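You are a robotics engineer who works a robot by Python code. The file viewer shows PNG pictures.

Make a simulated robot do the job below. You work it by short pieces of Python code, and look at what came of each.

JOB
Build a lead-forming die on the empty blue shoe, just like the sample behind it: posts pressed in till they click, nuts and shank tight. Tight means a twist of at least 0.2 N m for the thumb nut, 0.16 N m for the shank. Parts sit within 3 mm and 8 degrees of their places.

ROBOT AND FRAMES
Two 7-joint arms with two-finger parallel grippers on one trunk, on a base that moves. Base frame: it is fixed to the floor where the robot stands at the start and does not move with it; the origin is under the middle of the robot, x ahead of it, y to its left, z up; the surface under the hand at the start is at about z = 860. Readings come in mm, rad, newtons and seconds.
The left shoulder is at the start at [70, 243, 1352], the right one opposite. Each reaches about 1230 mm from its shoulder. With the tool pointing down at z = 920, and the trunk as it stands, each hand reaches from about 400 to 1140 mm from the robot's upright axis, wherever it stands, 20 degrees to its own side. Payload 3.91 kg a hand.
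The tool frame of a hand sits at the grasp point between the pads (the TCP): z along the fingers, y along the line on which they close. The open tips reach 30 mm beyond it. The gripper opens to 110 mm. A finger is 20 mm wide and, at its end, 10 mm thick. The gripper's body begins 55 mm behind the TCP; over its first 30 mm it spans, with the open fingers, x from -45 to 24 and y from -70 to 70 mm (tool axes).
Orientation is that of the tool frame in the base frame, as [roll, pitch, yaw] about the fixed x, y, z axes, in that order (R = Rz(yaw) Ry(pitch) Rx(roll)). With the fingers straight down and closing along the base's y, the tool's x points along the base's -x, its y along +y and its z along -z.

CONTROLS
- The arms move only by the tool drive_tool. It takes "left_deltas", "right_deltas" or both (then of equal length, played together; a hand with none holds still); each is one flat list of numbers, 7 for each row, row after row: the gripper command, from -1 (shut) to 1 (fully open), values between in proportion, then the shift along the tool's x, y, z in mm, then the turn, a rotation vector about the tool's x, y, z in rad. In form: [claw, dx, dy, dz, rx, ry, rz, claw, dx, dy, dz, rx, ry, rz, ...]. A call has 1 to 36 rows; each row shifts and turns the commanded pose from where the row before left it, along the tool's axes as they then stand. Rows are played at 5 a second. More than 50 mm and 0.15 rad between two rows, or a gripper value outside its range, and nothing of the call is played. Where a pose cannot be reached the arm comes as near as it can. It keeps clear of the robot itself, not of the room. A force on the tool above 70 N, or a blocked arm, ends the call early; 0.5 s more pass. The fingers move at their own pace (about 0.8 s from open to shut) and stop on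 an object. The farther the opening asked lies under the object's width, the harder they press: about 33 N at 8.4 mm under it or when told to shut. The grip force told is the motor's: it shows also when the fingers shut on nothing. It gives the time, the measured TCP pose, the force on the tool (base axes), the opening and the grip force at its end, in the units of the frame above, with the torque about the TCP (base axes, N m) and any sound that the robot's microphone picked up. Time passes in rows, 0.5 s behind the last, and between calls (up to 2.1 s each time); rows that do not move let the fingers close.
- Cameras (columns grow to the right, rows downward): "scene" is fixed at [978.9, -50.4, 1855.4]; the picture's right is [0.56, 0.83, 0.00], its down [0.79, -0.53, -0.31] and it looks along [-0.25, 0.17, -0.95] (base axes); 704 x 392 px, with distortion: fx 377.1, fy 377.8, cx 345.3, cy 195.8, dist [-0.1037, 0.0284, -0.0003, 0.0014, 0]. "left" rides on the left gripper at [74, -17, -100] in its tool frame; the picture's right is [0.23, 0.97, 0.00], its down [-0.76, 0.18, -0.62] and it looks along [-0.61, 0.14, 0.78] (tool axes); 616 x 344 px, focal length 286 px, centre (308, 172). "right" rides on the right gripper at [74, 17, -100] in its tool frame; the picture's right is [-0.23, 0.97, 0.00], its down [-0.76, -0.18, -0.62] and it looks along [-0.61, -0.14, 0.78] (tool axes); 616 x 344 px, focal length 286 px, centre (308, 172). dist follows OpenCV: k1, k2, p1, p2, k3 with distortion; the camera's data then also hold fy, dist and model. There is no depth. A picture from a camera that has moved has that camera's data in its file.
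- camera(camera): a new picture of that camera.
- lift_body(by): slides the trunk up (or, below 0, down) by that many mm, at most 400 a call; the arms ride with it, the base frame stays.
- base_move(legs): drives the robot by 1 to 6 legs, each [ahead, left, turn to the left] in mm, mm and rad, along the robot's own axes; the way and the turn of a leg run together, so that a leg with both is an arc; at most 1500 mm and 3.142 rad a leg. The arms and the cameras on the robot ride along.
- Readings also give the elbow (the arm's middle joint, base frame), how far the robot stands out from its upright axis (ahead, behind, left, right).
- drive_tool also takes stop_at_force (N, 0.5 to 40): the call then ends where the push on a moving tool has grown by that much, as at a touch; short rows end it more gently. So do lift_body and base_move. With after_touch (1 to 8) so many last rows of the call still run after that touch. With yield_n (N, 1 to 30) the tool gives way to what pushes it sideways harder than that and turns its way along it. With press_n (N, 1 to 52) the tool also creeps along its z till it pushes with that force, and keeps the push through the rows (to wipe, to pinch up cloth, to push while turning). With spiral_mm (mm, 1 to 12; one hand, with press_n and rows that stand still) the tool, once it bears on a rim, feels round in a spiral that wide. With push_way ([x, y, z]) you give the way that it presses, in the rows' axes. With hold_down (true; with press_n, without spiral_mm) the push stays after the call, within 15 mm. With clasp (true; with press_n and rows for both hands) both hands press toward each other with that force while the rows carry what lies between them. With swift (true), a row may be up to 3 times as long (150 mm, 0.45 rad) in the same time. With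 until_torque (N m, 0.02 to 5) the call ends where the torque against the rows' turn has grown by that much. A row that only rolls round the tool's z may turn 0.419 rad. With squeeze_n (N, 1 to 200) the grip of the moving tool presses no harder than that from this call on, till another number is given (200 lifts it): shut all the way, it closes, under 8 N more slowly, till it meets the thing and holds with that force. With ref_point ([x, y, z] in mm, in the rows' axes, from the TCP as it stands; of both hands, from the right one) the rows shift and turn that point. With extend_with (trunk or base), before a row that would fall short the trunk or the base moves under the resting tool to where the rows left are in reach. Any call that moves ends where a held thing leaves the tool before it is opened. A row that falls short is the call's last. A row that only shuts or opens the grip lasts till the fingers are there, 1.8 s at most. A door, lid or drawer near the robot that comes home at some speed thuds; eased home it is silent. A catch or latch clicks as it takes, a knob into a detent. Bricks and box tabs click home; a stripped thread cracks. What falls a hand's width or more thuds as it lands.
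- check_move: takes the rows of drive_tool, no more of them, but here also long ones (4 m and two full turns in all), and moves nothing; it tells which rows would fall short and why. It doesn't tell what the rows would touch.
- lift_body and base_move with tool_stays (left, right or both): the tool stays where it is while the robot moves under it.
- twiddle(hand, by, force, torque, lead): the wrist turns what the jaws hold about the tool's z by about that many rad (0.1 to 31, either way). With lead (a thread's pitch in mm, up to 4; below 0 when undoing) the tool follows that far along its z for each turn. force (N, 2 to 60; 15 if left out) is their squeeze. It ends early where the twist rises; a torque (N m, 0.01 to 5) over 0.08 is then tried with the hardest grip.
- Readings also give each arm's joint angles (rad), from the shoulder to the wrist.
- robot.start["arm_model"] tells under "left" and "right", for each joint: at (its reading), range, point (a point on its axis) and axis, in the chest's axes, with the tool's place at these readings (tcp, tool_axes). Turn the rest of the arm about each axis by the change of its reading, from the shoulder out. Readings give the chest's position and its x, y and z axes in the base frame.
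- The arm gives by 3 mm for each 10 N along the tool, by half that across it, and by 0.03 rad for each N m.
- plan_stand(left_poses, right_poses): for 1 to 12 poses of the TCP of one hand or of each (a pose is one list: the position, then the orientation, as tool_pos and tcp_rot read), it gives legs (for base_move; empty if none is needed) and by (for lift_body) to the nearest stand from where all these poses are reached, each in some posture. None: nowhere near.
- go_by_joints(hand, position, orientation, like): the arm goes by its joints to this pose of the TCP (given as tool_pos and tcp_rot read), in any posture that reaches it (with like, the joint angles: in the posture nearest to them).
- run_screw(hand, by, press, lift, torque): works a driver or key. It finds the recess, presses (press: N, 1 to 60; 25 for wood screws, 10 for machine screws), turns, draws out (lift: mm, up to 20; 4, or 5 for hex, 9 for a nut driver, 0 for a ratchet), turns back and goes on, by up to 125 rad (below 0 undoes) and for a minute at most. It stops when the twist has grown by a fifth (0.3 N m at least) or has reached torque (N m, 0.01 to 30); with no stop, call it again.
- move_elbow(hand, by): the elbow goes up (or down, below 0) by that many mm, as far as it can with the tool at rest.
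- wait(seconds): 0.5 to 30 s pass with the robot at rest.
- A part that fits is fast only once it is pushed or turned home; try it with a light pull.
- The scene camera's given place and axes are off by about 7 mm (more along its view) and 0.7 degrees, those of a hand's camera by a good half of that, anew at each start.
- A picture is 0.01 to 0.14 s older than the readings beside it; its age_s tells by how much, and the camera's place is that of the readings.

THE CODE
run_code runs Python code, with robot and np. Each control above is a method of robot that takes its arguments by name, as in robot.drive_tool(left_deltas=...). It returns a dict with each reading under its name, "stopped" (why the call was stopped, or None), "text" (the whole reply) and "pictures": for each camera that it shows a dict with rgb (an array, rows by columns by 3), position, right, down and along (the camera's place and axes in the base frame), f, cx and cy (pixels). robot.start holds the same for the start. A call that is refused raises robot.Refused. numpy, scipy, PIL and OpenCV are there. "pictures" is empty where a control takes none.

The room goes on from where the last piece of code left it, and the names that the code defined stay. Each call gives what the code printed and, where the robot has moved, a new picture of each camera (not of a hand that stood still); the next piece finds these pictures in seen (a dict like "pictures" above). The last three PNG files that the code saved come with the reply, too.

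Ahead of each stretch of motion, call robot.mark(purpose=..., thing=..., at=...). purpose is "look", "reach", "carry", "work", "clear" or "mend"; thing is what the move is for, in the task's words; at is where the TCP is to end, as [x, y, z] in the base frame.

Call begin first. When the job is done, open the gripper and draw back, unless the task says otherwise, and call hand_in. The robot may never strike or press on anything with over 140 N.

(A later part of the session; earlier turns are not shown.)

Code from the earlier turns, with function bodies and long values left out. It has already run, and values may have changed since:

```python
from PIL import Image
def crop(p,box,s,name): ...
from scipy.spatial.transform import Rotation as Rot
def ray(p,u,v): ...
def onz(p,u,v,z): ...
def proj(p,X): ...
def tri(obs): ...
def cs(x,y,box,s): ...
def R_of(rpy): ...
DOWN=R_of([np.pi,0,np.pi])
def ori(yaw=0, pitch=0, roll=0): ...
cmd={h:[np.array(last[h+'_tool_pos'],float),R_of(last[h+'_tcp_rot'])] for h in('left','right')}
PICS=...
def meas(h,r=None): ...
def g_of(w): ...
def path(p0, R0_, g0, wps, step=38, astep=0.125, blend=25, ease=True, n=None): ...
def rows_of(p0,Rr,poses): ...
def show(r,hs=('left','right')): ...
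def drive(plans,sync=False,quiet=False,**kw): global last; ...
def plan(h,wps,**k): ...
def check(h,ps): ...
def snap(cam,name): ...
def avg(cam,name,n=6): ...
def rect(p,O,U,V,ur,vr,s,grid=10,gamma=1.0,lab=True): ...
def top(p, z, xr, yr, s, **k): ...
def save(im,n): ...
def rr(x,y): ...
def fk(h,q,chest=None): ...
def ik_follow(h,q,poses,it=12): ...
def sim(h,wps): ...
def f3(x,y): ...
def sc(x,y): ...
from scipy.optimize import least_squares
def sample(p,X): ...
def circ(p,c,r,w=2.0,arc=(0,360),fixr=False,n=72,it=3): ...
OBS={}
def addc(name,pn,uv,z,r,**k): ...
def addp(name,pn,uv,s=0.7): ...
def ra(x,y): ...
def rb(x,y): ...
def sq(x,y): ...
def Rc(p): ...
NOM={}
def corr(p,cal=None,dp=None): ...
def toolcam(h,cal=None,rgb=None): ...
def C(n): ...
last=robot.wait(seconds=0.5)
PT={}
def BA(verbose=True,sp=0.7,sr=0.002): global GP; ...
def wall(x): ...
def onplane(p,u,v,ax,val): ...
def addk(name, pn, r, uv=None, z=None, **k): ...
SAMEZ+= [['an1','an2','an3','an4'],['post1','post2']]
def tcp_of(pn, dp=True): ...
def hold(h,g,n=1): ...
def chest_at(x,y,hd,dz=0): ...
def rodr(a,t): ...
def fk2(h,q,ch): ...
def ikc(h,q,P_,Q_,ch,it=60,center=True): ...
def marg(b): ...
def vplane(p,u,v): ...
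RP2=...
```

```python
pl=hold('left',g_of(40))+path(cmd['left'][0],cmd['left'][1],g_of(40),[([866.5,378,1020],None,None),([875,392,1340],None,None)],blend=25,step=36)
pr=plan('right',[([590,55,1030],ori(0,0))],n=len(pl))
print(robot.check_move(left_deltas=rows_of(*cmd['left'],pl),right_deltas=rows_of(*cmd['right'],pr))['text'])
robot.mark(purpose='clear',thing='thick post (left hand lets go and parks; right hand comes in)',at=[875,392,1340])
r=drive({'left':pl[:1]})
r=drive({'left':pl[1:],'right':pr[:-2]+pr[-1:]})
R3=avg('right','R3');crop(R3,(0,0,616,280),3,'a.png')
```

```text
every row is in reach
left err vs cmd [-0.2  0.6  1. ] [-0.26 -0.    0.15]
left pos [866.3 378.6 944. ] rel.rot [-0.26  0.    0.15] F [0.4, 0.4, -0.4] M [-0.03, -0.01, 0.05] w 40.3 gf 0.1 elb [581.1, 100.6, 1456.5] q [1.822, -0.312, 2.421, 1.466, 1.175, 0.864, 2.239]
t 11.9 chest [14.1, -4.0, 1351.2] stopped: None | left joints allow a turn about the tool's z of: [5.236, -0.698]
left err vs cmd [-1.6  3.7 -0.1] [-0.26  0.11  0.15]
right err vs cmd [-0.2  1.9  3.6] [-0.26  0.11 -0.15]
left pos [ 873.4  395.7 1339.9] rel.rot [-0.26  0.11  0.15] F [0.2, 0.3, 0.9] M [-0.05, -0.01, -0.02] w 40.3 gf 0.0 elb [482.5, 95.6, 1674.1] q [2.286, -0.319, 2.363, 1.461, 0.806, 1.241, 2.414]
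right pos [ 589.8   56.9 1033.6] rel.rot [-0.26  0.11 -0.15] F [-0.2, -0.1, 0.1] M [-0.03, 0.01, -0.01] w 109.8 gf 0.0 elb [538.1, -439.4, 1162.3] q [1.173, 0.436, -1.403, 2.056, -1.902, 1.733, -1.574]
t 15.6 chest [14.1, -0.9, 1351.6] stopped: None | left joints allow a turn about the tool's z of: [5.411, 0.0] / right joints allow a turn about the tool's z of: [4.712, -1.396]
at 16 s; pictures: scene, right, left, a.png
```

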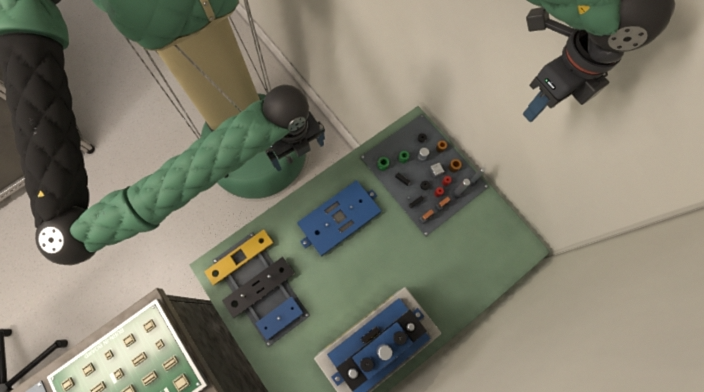

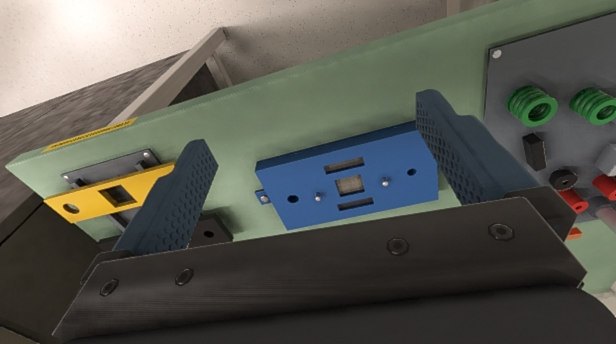

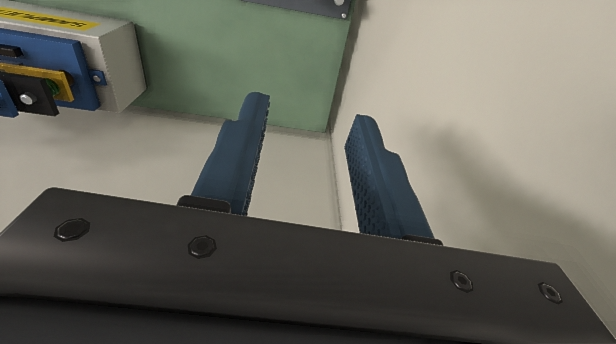

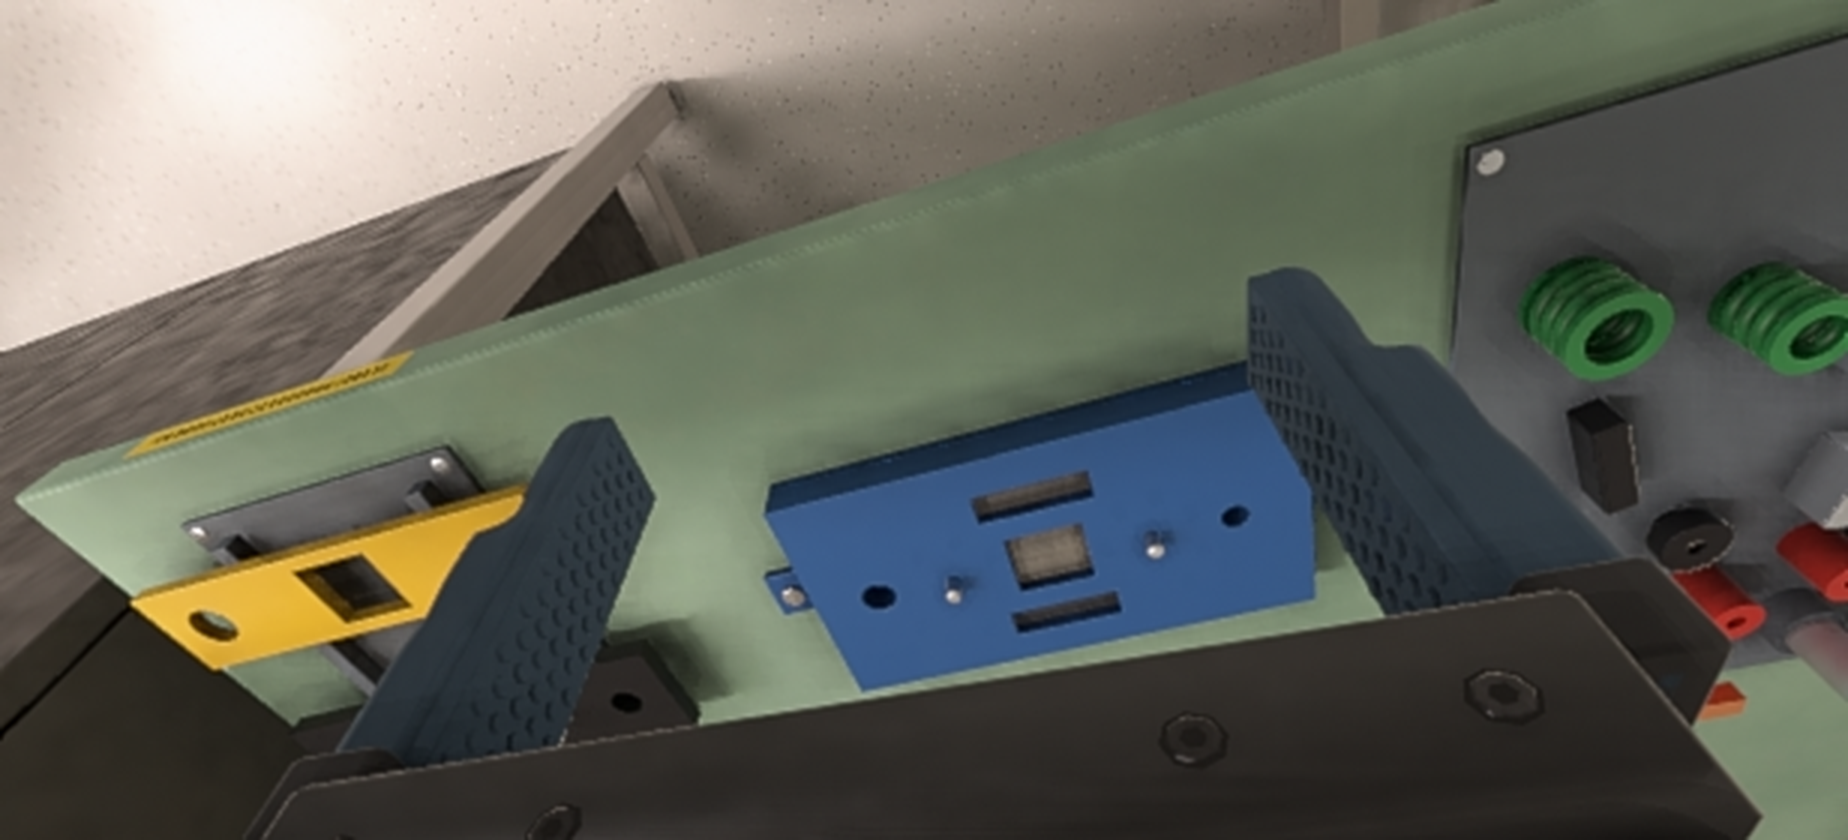

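```python
Limg=avg('left','L5')
robot.mark(purpose='reach',thing='thick post',at=[740,57,1033])
last=robot.base_move(legs=[[150,0,0]]);show(last);print(last['robot x, y, heading'])
R4=avg('right','R4');crop(R4,(0,0,616,280),3,'a.png')
print(tcp_of('R4')[0],tcp_of('R3')[0])
crop(R3,(30,105,150,165),10,'b.png');Image.open('b.png').rotate(180).save('b.png')
crop(Limg,(0,0,170,130),7,'c.png');Image.open('c.png').rotate(180).save('c.png')
```

```text
left pos [1023.1  394.2 1341.9] rel.rot [-0.26  0.    0.15] F [-0.7, -0.5, 0.9] M [0.0, 0.01, -0.01] w 40.3 gf 0.1 elb [620.7, 122.4, 1696.9] q [2.34, -0.267, 2.463, 1.463, 0.703, 1.189, 2.475]
right pos [ 738.1   56.9 1033.5] rel.rot [-0.26  0.11 -0.15] F [-0.5, 0.6, 0.2] M [0.01, 0.01, 0.0] w 109.8 gf 0.0 elb [689.3, -435.9, 1162.5] q [1.175, 0.435, -1.401, 2.058, -1.901, 1.735, -1.574]
t 19.1 chest [162.8, -1.0, 1350.0] stopped: None | 
[150.2, 0.5, -0.001]
[ 739.54210677   55.47405931 1033.91956786] [ 590.22259991   55.45771033 1032.72578377]
at 19 s; pictures: scene, right, left, a.png, b.png, c.png
```

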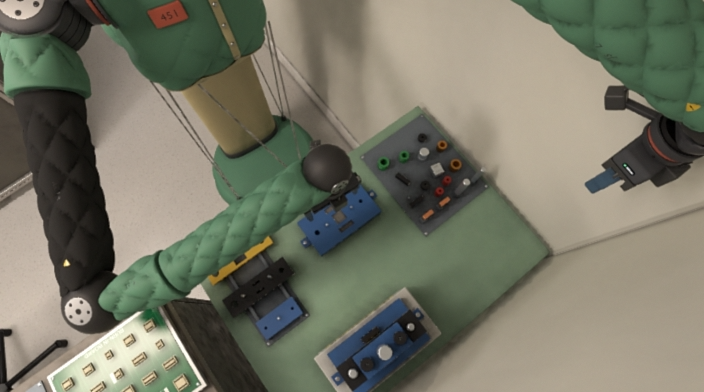

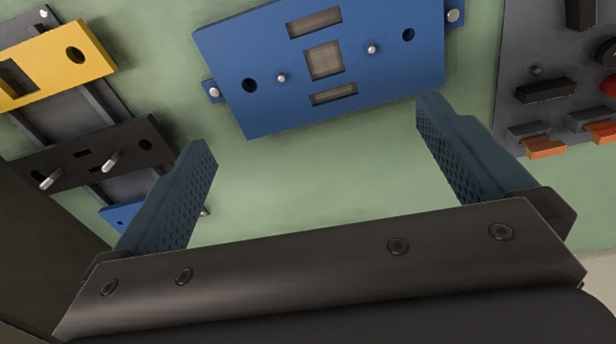

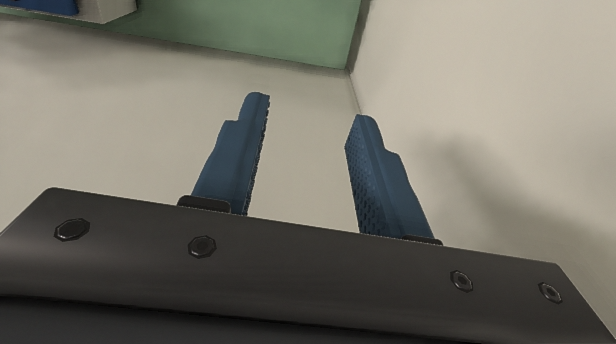

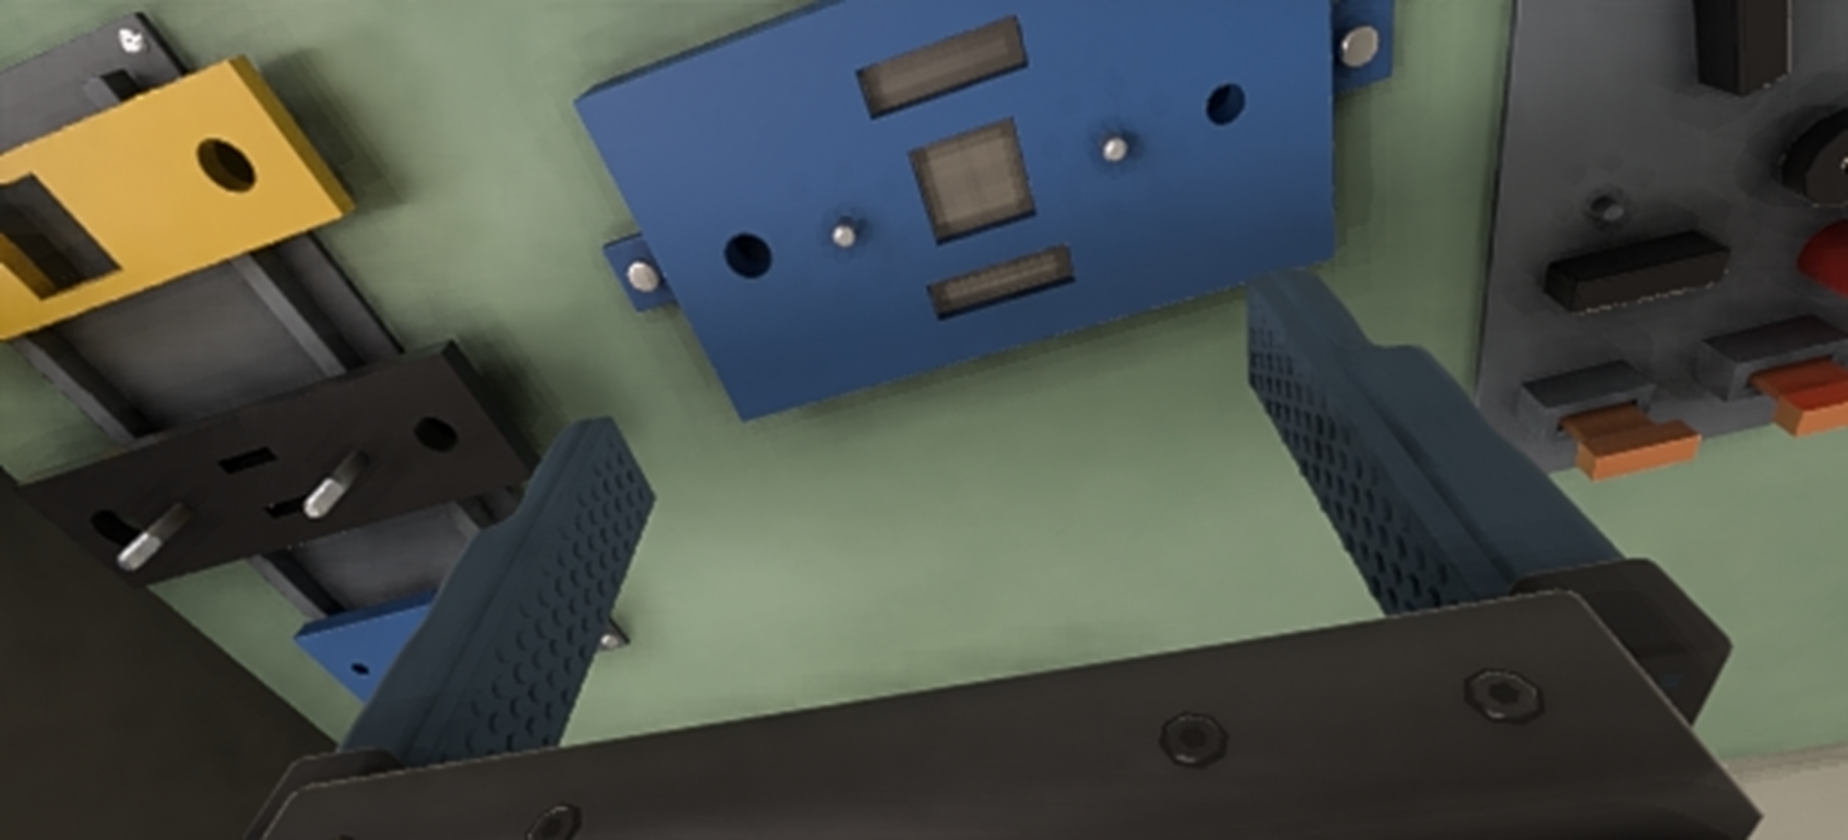

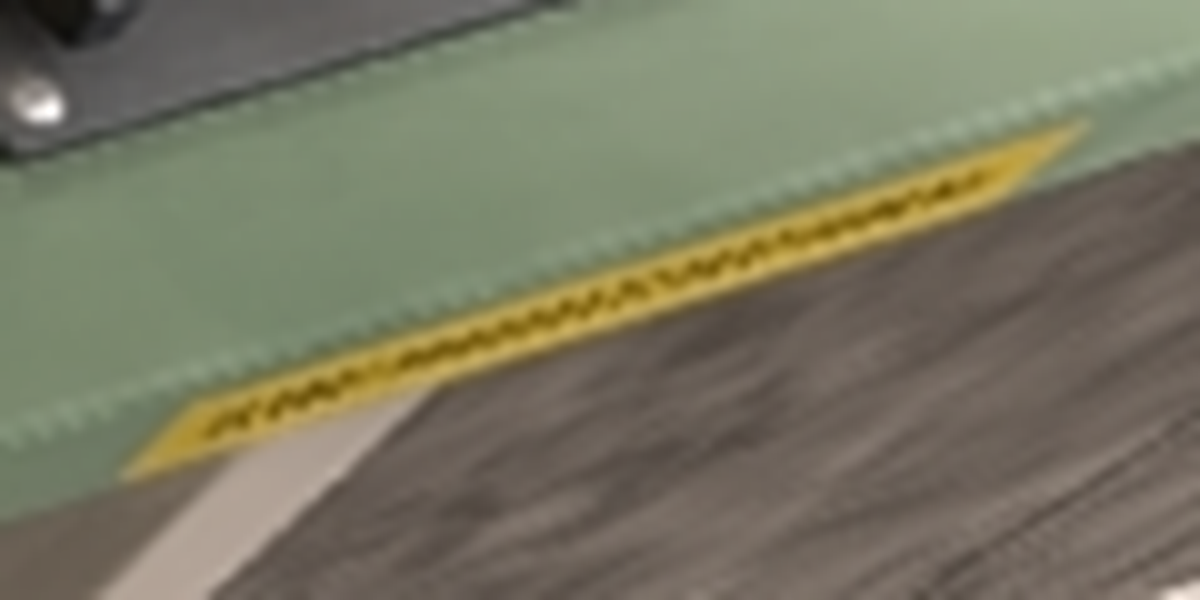

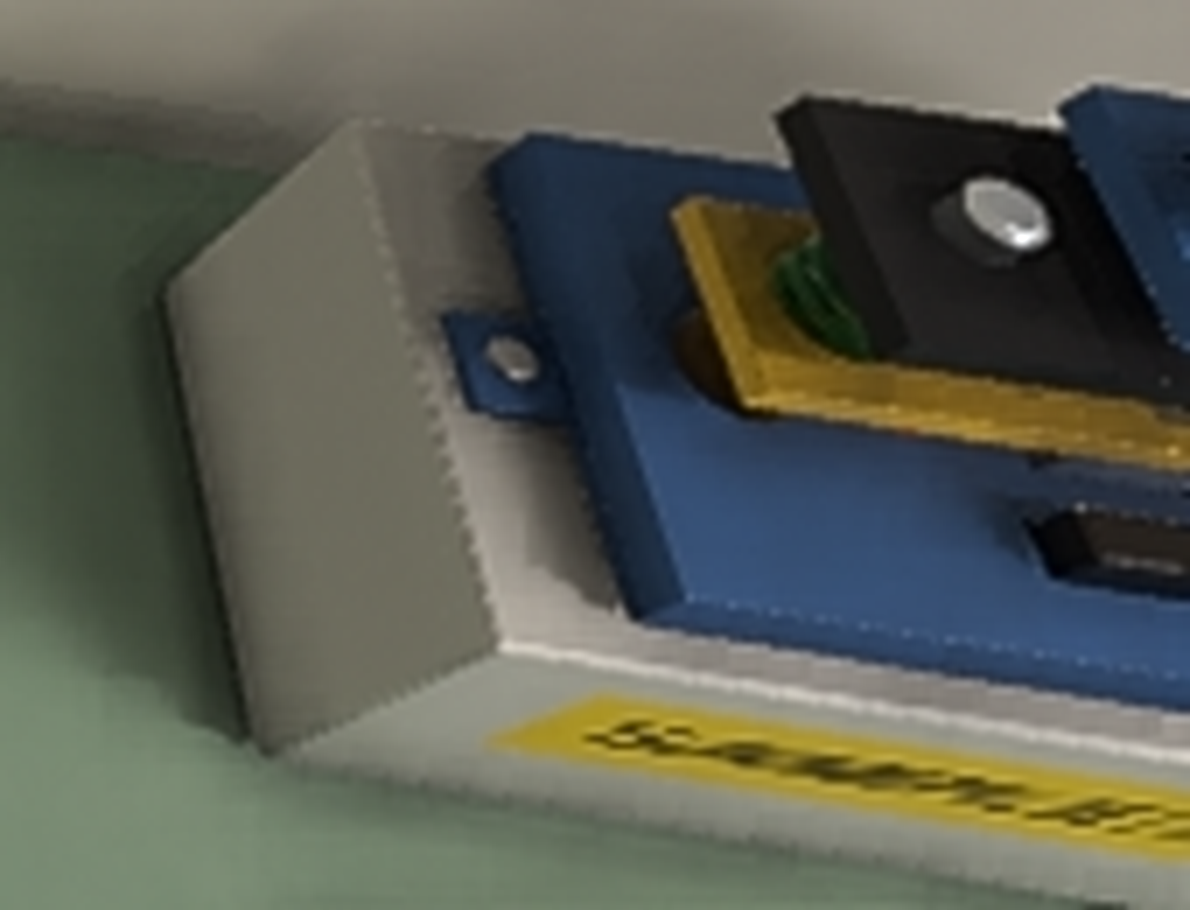

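```python
def rfit(p,c,ang,a,b,w=1.8,ch=None,fix=False,sides=(0,1,2,3),it=3,mar=0.8,mask=None):
    # rectangle on a level plane: half sizes a (along ang, deg from x) and b
    c=np.array(c,float);x=np.array([c[0],c[1],np.radians(ang),a,b])
    for k in range(it):
        pts=[];sd_=[];wt=[]
        u=np.array([np.cos(x[2]),np.sin(x[2]),0]);v=np.array([-u[1],u[0],0]);c0=np.array([x[0],x[1],c[2]])
        for s in sides:
            n,t,hn,ht=[(u,v,x[3],x[4]),(v,u,x[4],x[3]),(-u,v,x[3],x[4]),(-v,u,x[4],x[3])][s]
            ts=np.linspace(-ht*mar,ht*mar,max(10,int(ht*1.5)));rs=hn+np.linspace(-w,w,37)
            X=c0+ts[:,None,None]*t+rs[None,:,None]*n;I,uv=sample(p,X)
            G=np.linalg.norm(np.diff(I,axis=1),axis=2) if ch is None else np.abs(np.diff(I@np.array(ch,float),axis=1))
            rm=(rs[1:]+rs[:-1])/2;G2=np.maximum(G-0.55*G.max(1,keepdims=True),0);re=(G2*rm).sum(1)/(G2.sum(1)+1e-9)
            ok=(uv[:,18,0]>1)&(uv[:,18,0]<p['rgb'].shape[1]-2)&(uv[:,18,1]>1)&(uv[:,18,1]<p['rgb'].shape[0]-2)&(G2.sum(1)>0)
            if mask is not None: ok&=mask(uv[:,18])
            g=G.max(1);g=np.minimum(g/np.percentile(g,60),1)*ok
            pts.append(c0+ts[:,None]*t+re[:,None]*n);sd_+=[s]*len(ts);wt.append(g)
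        pts=np.vstack(pts)[:,:2];sd_=np.array(sd_);wt=np.concatenate(wt)
        def f(y):
            th=y[2]+sd_*np.pi/2;d=pts-y[:2]
            return np.r_[wt*(d[:,0]*np.cos(th)+d[:,1]*np.sin(th)-np.where(sd_%2==0,y[3],y[4])),(y[3:]-[a,b])*(30 if fix else 0.05),(y[:2]-c[:2])*0.01]
        s=least_squares(f,x,loss='cauchy',f_scale=0.25);x=s.x
    return np.array([x[0],x[1],c[2]]),np.degrees(x[2]),x[3],x[4],float(np.sqrt(np.mean(s.fun**2)))
def corners(c,ang,a,b):
    u=np.array([np.cos(np.radians(ang)),np.sin(np.radians(ang)),0]);v=np.array([-u[1],u[0],0])
    return [c+i*a*u+j*b*v for i,j in[(1,1),(-1,1),(-1,-1),(1,-1)]]
def addr(name,pn,c,ang,a,b,sig=0.35,**k):
    p=C(pn);o=rfit(p,c,ang,a,b,**k);print(name,pn,o[0].round(2),np.round(o[1:],2))
    for i,q in enumerate(corners(*o[:4])): OBS[(f'{name}{i}',pn)]=(proj(p,q)[0],sig)
    return o
for pn in('R3','R4'):
    for n,r_ in [('holeL',5),('holeR',6.6),('earR',5)]: addk(n,pn,r_)
addk('earL','R4',5);addk('yelL','R4',7.3);addk('blkL','R4',7);addk('yelR','R3',9.2);addk('spr1','R3',15,w=2.5);addk('boltNR','R3',4,w=2.5);addk('nut2','R3',3)
ctr=(PT['holeL']+PT['holeR'])/2;ux=np.array([np.cos(np.radians(3.76)),np.sin(np.radians(3.76)),0])
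for pn in('R3','R4'):
    addr('pkA',pn,ctr,3.76,14.6,14.6,ch=(0,0,1));addr('pkN',pn,ctr-32*ux,3.76,6.2,22,ch=(0,0,1));addr('pkF',pn,ctr+32*ux,3.76,6.2,22,ch=(0,0,1))
addp('pinR','R4',f3(845,236),0.5);addp('pinL','R4',f3(1115,149),0.5);addp('pinR','R3',f3(954,597),0.5);addp('pinL','R3',f3(1156,550),0.5);addp('pinR','R0',ra(332,493),0.6)
addp('shoeFR','R4',f3(746,421));addp('shoeNR','R4',f3(574,103));addp('shoeFL','R4',f3(1334,258));addp('shoeFR','R3',f3(861,691));addp('shoeNR','R3',f3(765,516));addp('shoeFL','R3',f3(1315,597))
SAMEZ[0]+=[f'pk{a}{i}' for a in 'ANF' for i in range(4)];SAMEZ.append(['pinL','pinR'])
sd=BA()
for n in ['holeL','holeR','pinL','pinR','spr1','yelL','yelR','post1','boltNR']+[f'pk{a}{i}' for a in 'ANF' for i in range(4)]: print(n,PT[n].round(1),sd[n].round(1))
save(top(C('R4'),PT['holeL'][2],(690,805),(-20,160),8,grid=5,gamma=0.8),'a.png')
```

```text
holeL R3 [741.38 140.25 877.48] r 4.61 e 0.13 d [ 0.47 -0.6   0.  ]
holeR R3 [750.39  -3.36 877.48] r 6.27 e 0.27 d [ 0.02 -0.58  0.  ]
earR R3 [752.85 -43.12 865.5 ] r 4.82 e 0.34 d [0.   0.07 0.  ]
holeL R4 [741.39 140.73 877.48] r 4.99 e 0.11 d [ 0.48 -0.12  0.  ]
holeR R4 [750.93  -3.41 877.48] r 6.81 e 0.16 d [ 0.56 -0.62  0.  ]
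earR R4 [753.37 -43.13 865.5 ] r 4.85 e 0.19 d [0.53 0.07 0.  ]
earL R4 [738.46 180.14 865.48] r 5.04 e 0.22 d [ 0.21 -0.66  0.  ]
yelL R4 [ 689.76 -138.79  879.29] r 7.16 e 0.13 d [ 0.3  -0.26  0.  ]
blkL R4 [ 784.02 -131.54  882.3 ] r 6.74 e 0.16 d [0.22 0.39 0.  ]
yelR R3 [ 698.25 -280.57  879.29] r 8.94 e 0.16 d [-0.47  1.1   0.  ]
spr1 R3 [685.36 253.88 889.8 ] r 15.14 e 0.32 d [ 1.06 -0.46  0.  ]
boltNR R3 [632.01 221.85 862.38] r 3.67 e 0.23 d [0.78 0.91 0.  ]
nut2 R3 [799.77 315.01 878.53] r 1.67 e 0.32 d [ 0.62 -0.62  0.  ]
pkA R3 [745.7   68.14 877.48] [ 3.29 13.96 15.36  0.19]
pkN R3 [713.89  66.27 877.48] [ 3.26  6.23 22.2   0.17]
pkF R3 [777.66  70.53 877.48] [ 3.38  6.03 21.96  0.2 ]
pkA R4 [745.88  68.43 877.48] [ 3.96 14.49 15.57  0.14]
pkN R4 [713.97  66.3  877.48] [ 3.71  6.53 22.54  0.11]
pkF R4 [777.84  70.6  877.48] [ 4.03  6.38 22.56  0.18]
L0 rms 0.11 [] [ 0.0663  0.0509  0.0047  0.0001 -0.0001  0.0001]
L1 rms 0.15 [] [-1.718e-01  2.032e-01  2.576e-01  1.000e-04  2.000e-04 -2.000e-04]
L2 rms 0.13 [] [ 8.620e-02 -3.648e-01 -3.965e-01 -1.000e-04  1.000e-04 -4.000e-04]
R0 rms 0.24 [] [ 2.263e-01 -4.711e-01  7.962e-01 -5.000e-04 -1.900e-03 -1.400e-03]
R2 rms 0.2 [] [ 2.865e-01  2.930e-01 -6.167e-01  3.000e-04  6.000e-04  4.000e-04]
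R3 rms 0.2 [] [-3.441e-01  2.118e-01  1.276e-01 -9.000e-04 -1.000e-04  1.000e-03]
R4 rms 0.17 [] [-1.261e-01  7.950e-02 -1.197e-01 -0.000e+00  1.000e-04 -3.000e-04]
S1 rms 0.29 [('yNR', [0.1, -1.0])] [0. 0. 0. 0. 0. 0.]
left tips [[0.2, 0.1], [-0.2, 0.0], [-0.1, 0.1], [-0.1, 0.5], [0.4, -0.1], [-0.1, -0.5], [0.0, 0.1]] scr [[-0.0, 0.1], [-0.0, 0.0], [-0.1, -0.2], [0.1, 0.0]]
right tips [[-0.0, -0.2], [0.1, 0.5], [0.2, 0.4], [-0.2, -1.3]] scr [[0.1, -0.3], [-0.1, 0.1], [-0.0, 0.3], [-0.0, -0.0]]
left [-0.85  0.35  9.3 ] [-0.76  0.11  0.19] sd [0.26 0.55 0.74] [0.19 0.1  0.06]
right [ 0.34 -2.78 -2.2 ] [-0.44 -0.01  0.37] sd [0.26 0.56 0.78] [0.17 0.1  0.06]
scene [-3.92 -0.2   5.41] [ 0.24 -0.55 -0.62] sd [4.74 5.12 1.99] [0.29 0.26 0.11]
GP [ 23.48 -63.39  45.58  25.02   9.59  29.94   0.48] cost 36.955322609483105
holeL [741.  140.7 878.5] [0.7 0.5 1.1]
holeR [750.5  -3.1 878.5] [0.8 0.5 1.1]
pinL [742.7 108.6 887.7] [0.9 0.5 1.5]
pinR [748.4  29.1 887.7] [0.9 0.6 1.5]
spr1 [684.5 254.  890.9] [1.  1.  1.6]
yelL [ 689.5 -138.6  879.9] [0.8 0.8 1.3]
yelR [ 698.9 -281.7  879.9] [0.9 1.1 1.3]
post1 [865.4 378.1 958.6] [1.4 0.7 1.6]
boltNR [631.2 221.7 863.7] [0.8 0.9 1.7]
pkA0 [758.8  84.9 878.5] [0.8 0.5 1.1]
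pkA1 [730.1  83.1 878.5] [0.7 0.5 1.1]
pkA2 [732.2  52.2 878.5] [0.7 0.5 1.1]
pkA3 [760.9  54.  878.5] [0.8 0.5 1.1]
pkN0 [718.6  89.3 878.5] [0.7 0.5 1.1]
pkN1 [705.7  88.5 878.5] [0.7 0.5 1.1]
pkN2 [708.6  43.7 878.5] [0.7 0.5 1.1]
pkN3 [721.5  44.5 878.5] [0.7 0.5 1.1]
pkF0 [782.2  93.5 878.5] [0.9 0.5 1.1]
pkF1 [769.6  92.7 878.5] [0.8 0.5 1.1]
pkF2 [772.7  48.1 878.5] [0.8 0.5 1.1]
pkF3 [785.3  48.9 878.5] [0.9 0.5 1.1]
at 19 s; pictures: a.png
```

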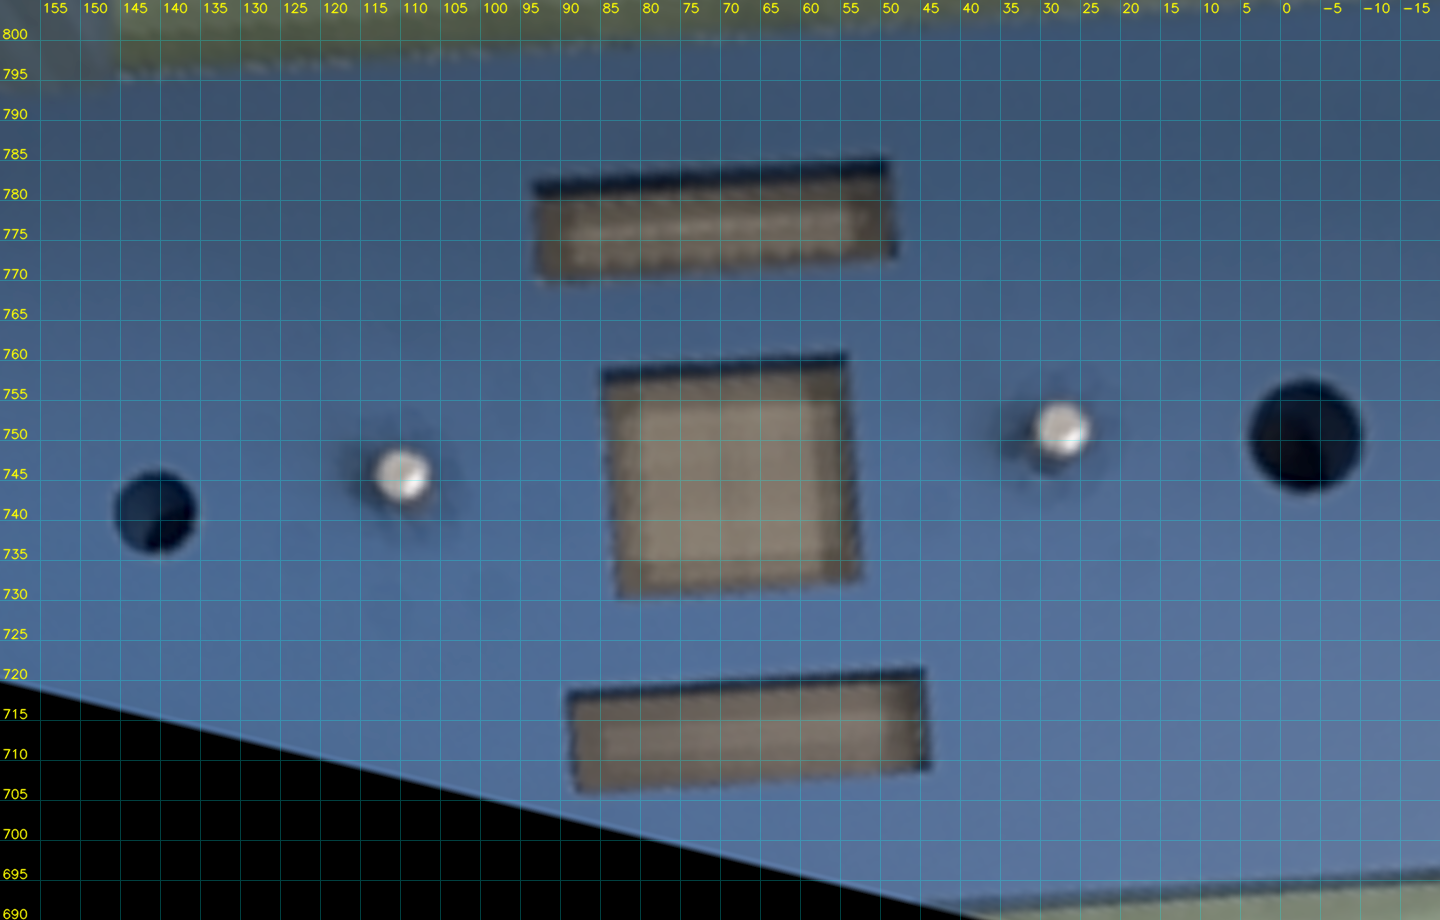

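```python
def pose(h='right'):
    p=robot.camera(camera=h)['pictures'][h];t,R=NOM[h];Q=Rot.from_matrix(Rc(p))*R.inv();return p['position']-Q.apply(t),Q
def resync(k=1.0,kr=None,h='right'):
    T,Q=pose(h);kr=k if kr is None else kr
    cmd[h]=[cmd[h][0]+k*(T-cmd[h][0]),Rot.from_rotvec(kr*(Q*cmd[h][1].inv()).as_rotvec())*cmd[h][1]]
def rel(Q): return (Q*DOWN.inv()).as_euler('xyz',degrees=True).round(2)
def go(wps,tail=[],k=0.5,kr=0.35,pk={},**kw):
    ps=plan('right',wps,**pk)
    for g in tail: ps.append((ps[-1][0],ps[-1][1],g))
    return run(ps,k=k,kr=kr,**kw)
def run(ps,k=0.5,kr=0.35,**kw):
    r=drive({'right':ps},quiet=True,**kw);T,Q=pose()
    print('TCP',T.round(2),'rot',rel(Q),'err',(T-ps[-1][0]).round(2),np.degrees((Q*ps[-1][1].inv()).as_rotvec()).round(2))
    show(r,('right',))
    if r['stopped']: resync()
    else: resync(k,kr)
    return r
cmd['left']=list(meas('left'));resync();print(cmd['right'][0],rel(cmd['right'][1]))
wps=[([850,335,1018],None,g_of(46)),([866,378.3,997],ori(0),g_of(42))]
check('right',plan('right',wps))
robot.mark(purpose='reach',thing='thick post',at=[866,378,943])
r=go(wps)
R5=avg('right','R5');crop(R5,(0,0,616,280),2.5,'a.png')
save(top(C('R5'),PT['post1'][2],(845,890),(360,460),14,grid=5,gamma=0.8),'b.png')
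```

```text
[ 739.54210677   55.47405931 1033.91956786] [-0.17  0.1  -0.26]
11 rows: every row is in reach
TCP [868.34 378.49 994.99] rot [-0.14  0.04  0.03] err [ 2.34  0.19 -2.01] [-0.14  0.04  0.03]
right pos [867.9 377.1 996.3] rel.rot [-0.21  0.    0.03] F [0.1, -0.3, 0.2] M [-0.02, 0.0, -0.06] w 41.8 gf 0.0 elb [715.3, -106.3, 1185.5] q [1.237, -0.188, -1.452, 1.201, -1.953, 1.614, -1.782]
t 22.7 chest [165.4, 2.2, 1352.0] stopped: None | right joints allow a turn about the tool's z of: [4.014, -1.222]
at 23 s; pictures: scene, right, a.png, b.png
```

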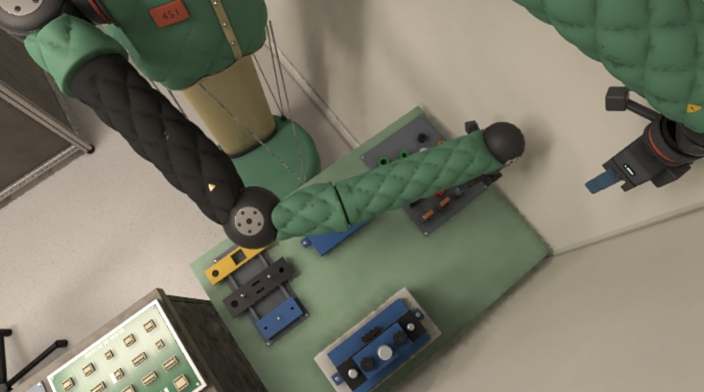

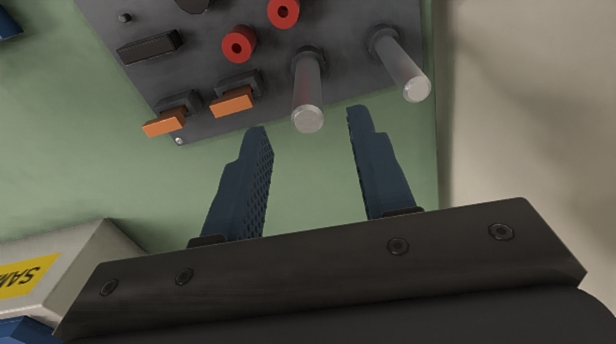

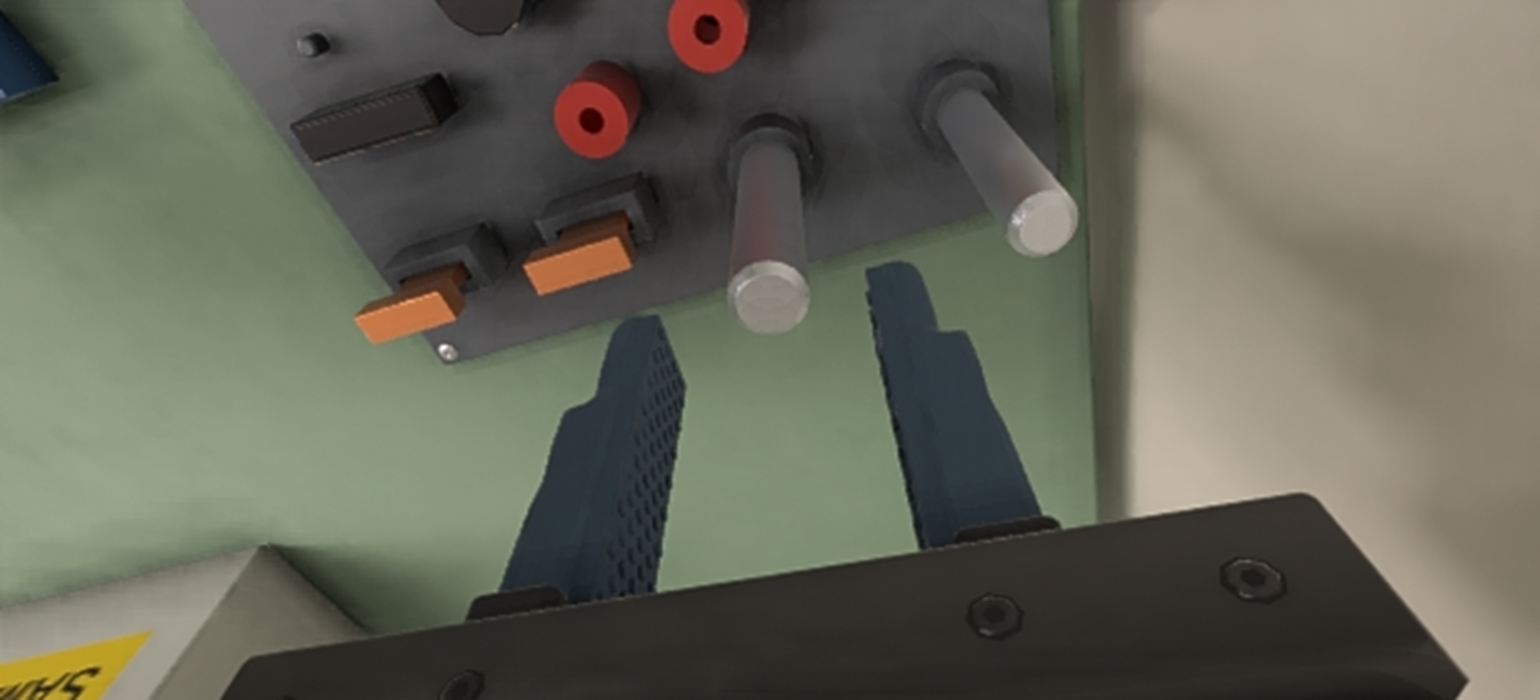

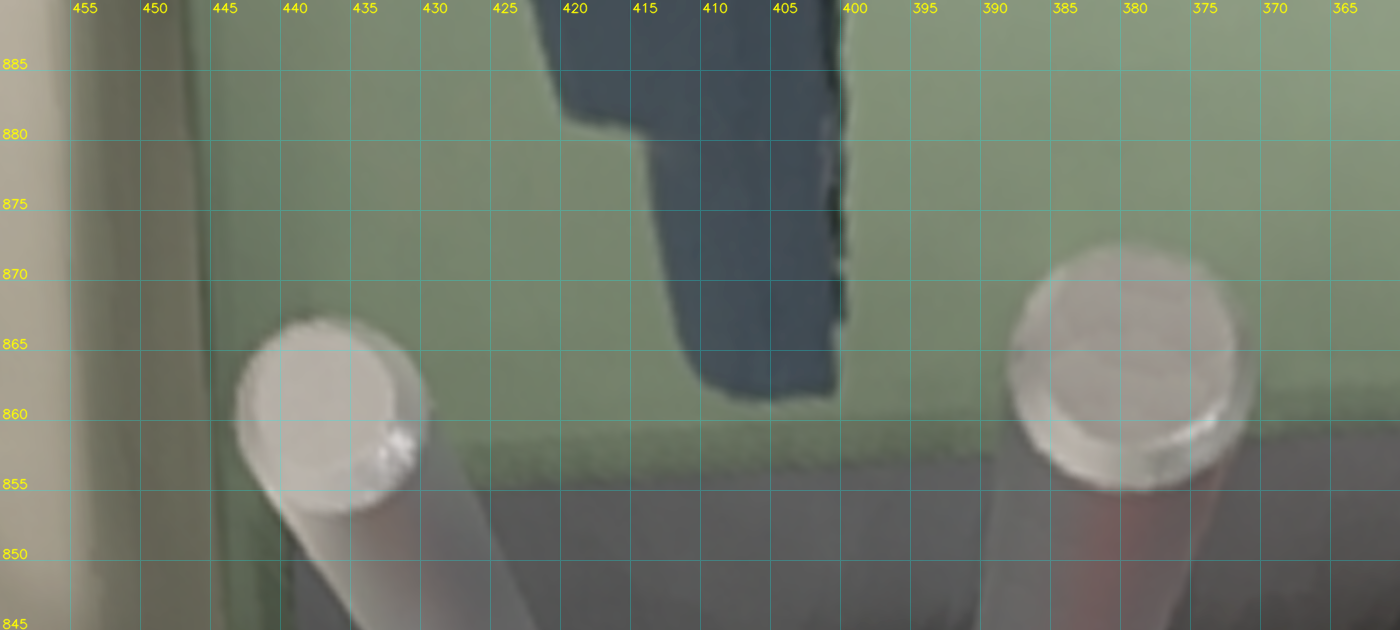

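```python
resync(1,0.3)
r=go([([865.2,378.9,943.5],ori(0),g_of(34))],tail=[-1],pk=dict(step=22),k=1)
R6=avg('right','R6')
def tcam(pn): return toolcam(PICS[pn]['hand'],rgb=PICS[pn]['rgb'])
def ttop(pn,z,xr,yr,s,**k):
    # plane z in the tool frame; up = -x tool (away from the camera), left = +y tool
    return rect(tcam(pn),[0,0,z],[0,1,0],[1,0,0],(yr[1],yr[0]),(xr[0],xr[1]),s,**k)
crop(R6,(150,0,470,230),3,'a.png')
save(ttop('R6',-15,(-20,20),(-25,25),20,grid=5,gamma=0.8),'b.png')
```

```text
TCP [863.44 379.1  943.56] rot [ 0.06  0.09 -0.  ] err [-1.76  0.2   0.06] [ 0.06  0.09 -0.  ]
right pos [864.4 377.6 943.7] rel.rot [ 0.15 -0.06 -0.03] F [-0.4, 0.1, 0.4] M [-0.05, 0.05, -0.02] w 17.6 gf 32.7 elb [707.6, -103.9, 1157.6] q [1.189, -0.19, -1.484, 1.173, -1.988, 1.562, -1.794]
t 24.3 chest [165.2, 3.4, 1352.2] stopped: None | right joints allow a turn about the tool's z of: [3.84, -1.222]
at 24 s; pictures: scene, right, a.png, b.png
```

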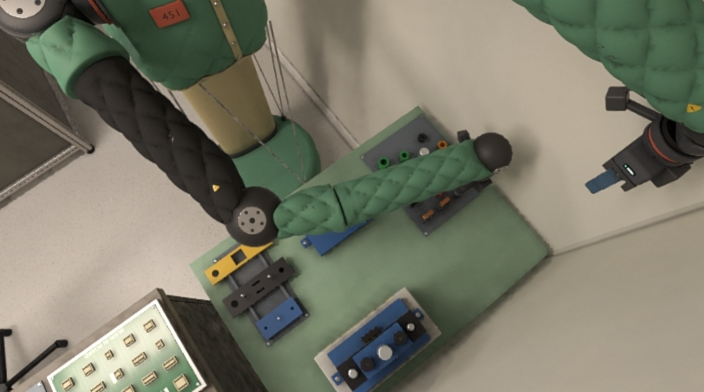

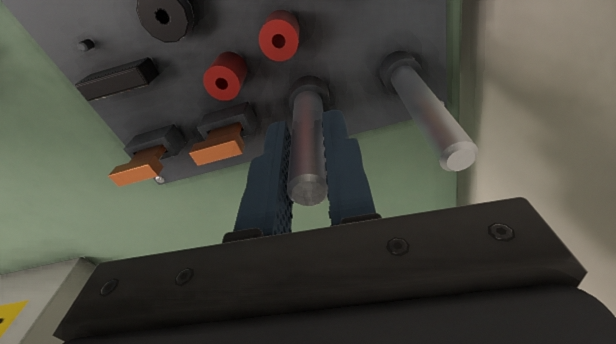

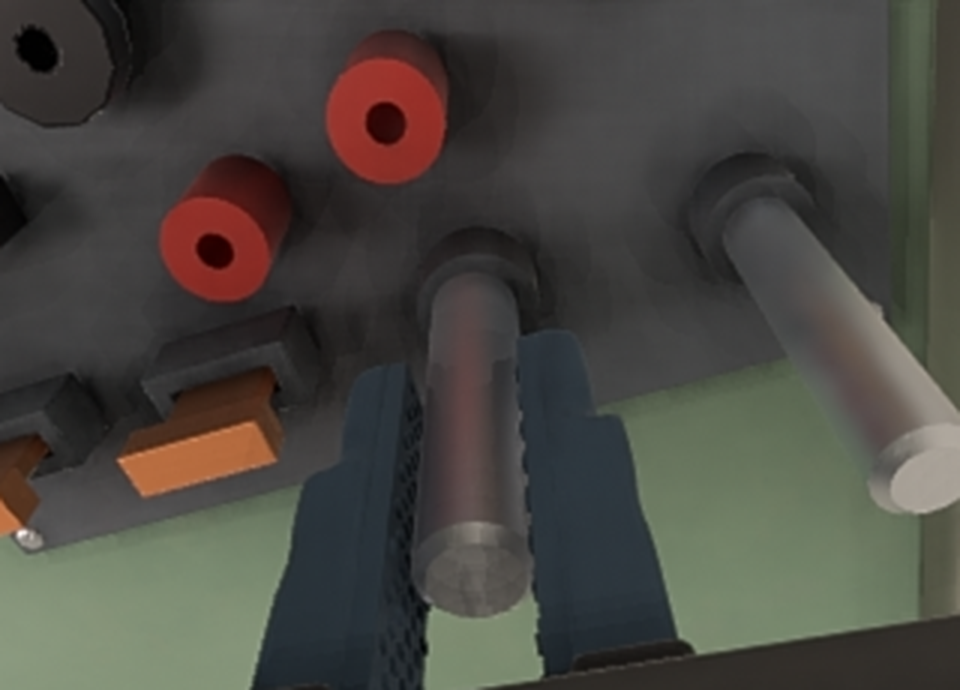

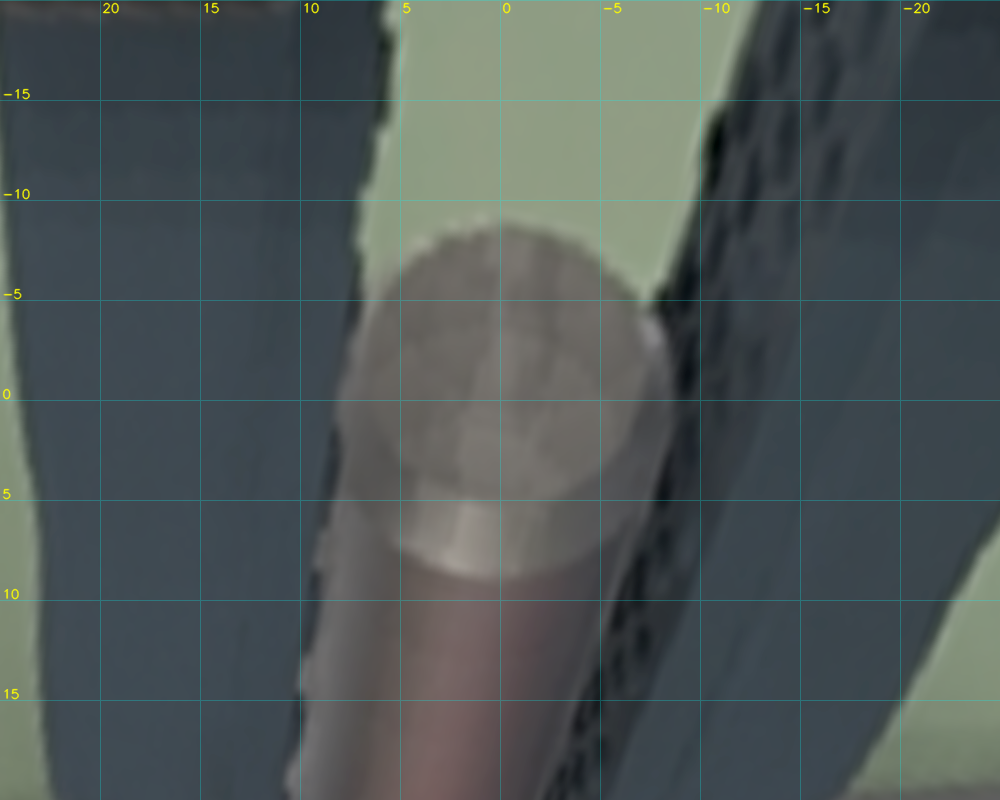

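```python
SC=(PT['holeL']+PT['holeR'])/2;SA=np.degrees(np.arctan2(*(PT['holeL']-PT['holeR'])[[0,1]]*[-1,1]));print(SC,SA)
def sh(s,t=0,z=0): 
    a=np.radians(SA);return SC+np.array([t*np.cos(a)-s*np.sin(a),t*np.sin(a)+s*np.cos(a),z])
p0=cmd['right'][0]
wps=[(p0+[0,0,70],None),([748.8,-3.1,1000],ori(0))]
ps=path(*cmd['right'],-1,[(p0+[0,0,22],None)],n=2,ease=False)
ps+=path(ps[-1][0],ps[-1][1],-1,wps,blend=30)
check('right',ps)
robot.mark(purpose='carry',thing='thick post',at=[749,-3,945])
r=run(ps,k=1)
R7=avg('right','R7');crop(R7,(150,0,470,230),4.5,'a.png')
```

```text
[745.70572621  68.82739577 878.51889721] 3.7801156860501637
16 rows: every row is in reach
TCP [ 746.5    -1.21 1000.28] rot [0.1  0.07 0.08] err [-2.3   1.89  0.28] [0.1  0.07 0.08]
right pos [ 7.4590e+02 -1.0000e+00  1.0013e+03] rel.rot [ 0.21 -0.06 -0.03] F [-0.1, 0.4, -1.4] M [0.02, -0.02, -0.01] w 17.6 gf 33.1 elb [661.1, -493.8, 1161.5] q [1.152, 0.552, -1.428, 2.087, -1.93, 1.67, -1.649]
t 28.5 chest [163.4, -0.9, 1348.9] stopped: None | right joints allow a turn about the tool's z of: [4.712, -1.396]
at 29 s; pictures: scene, right, a.png
```

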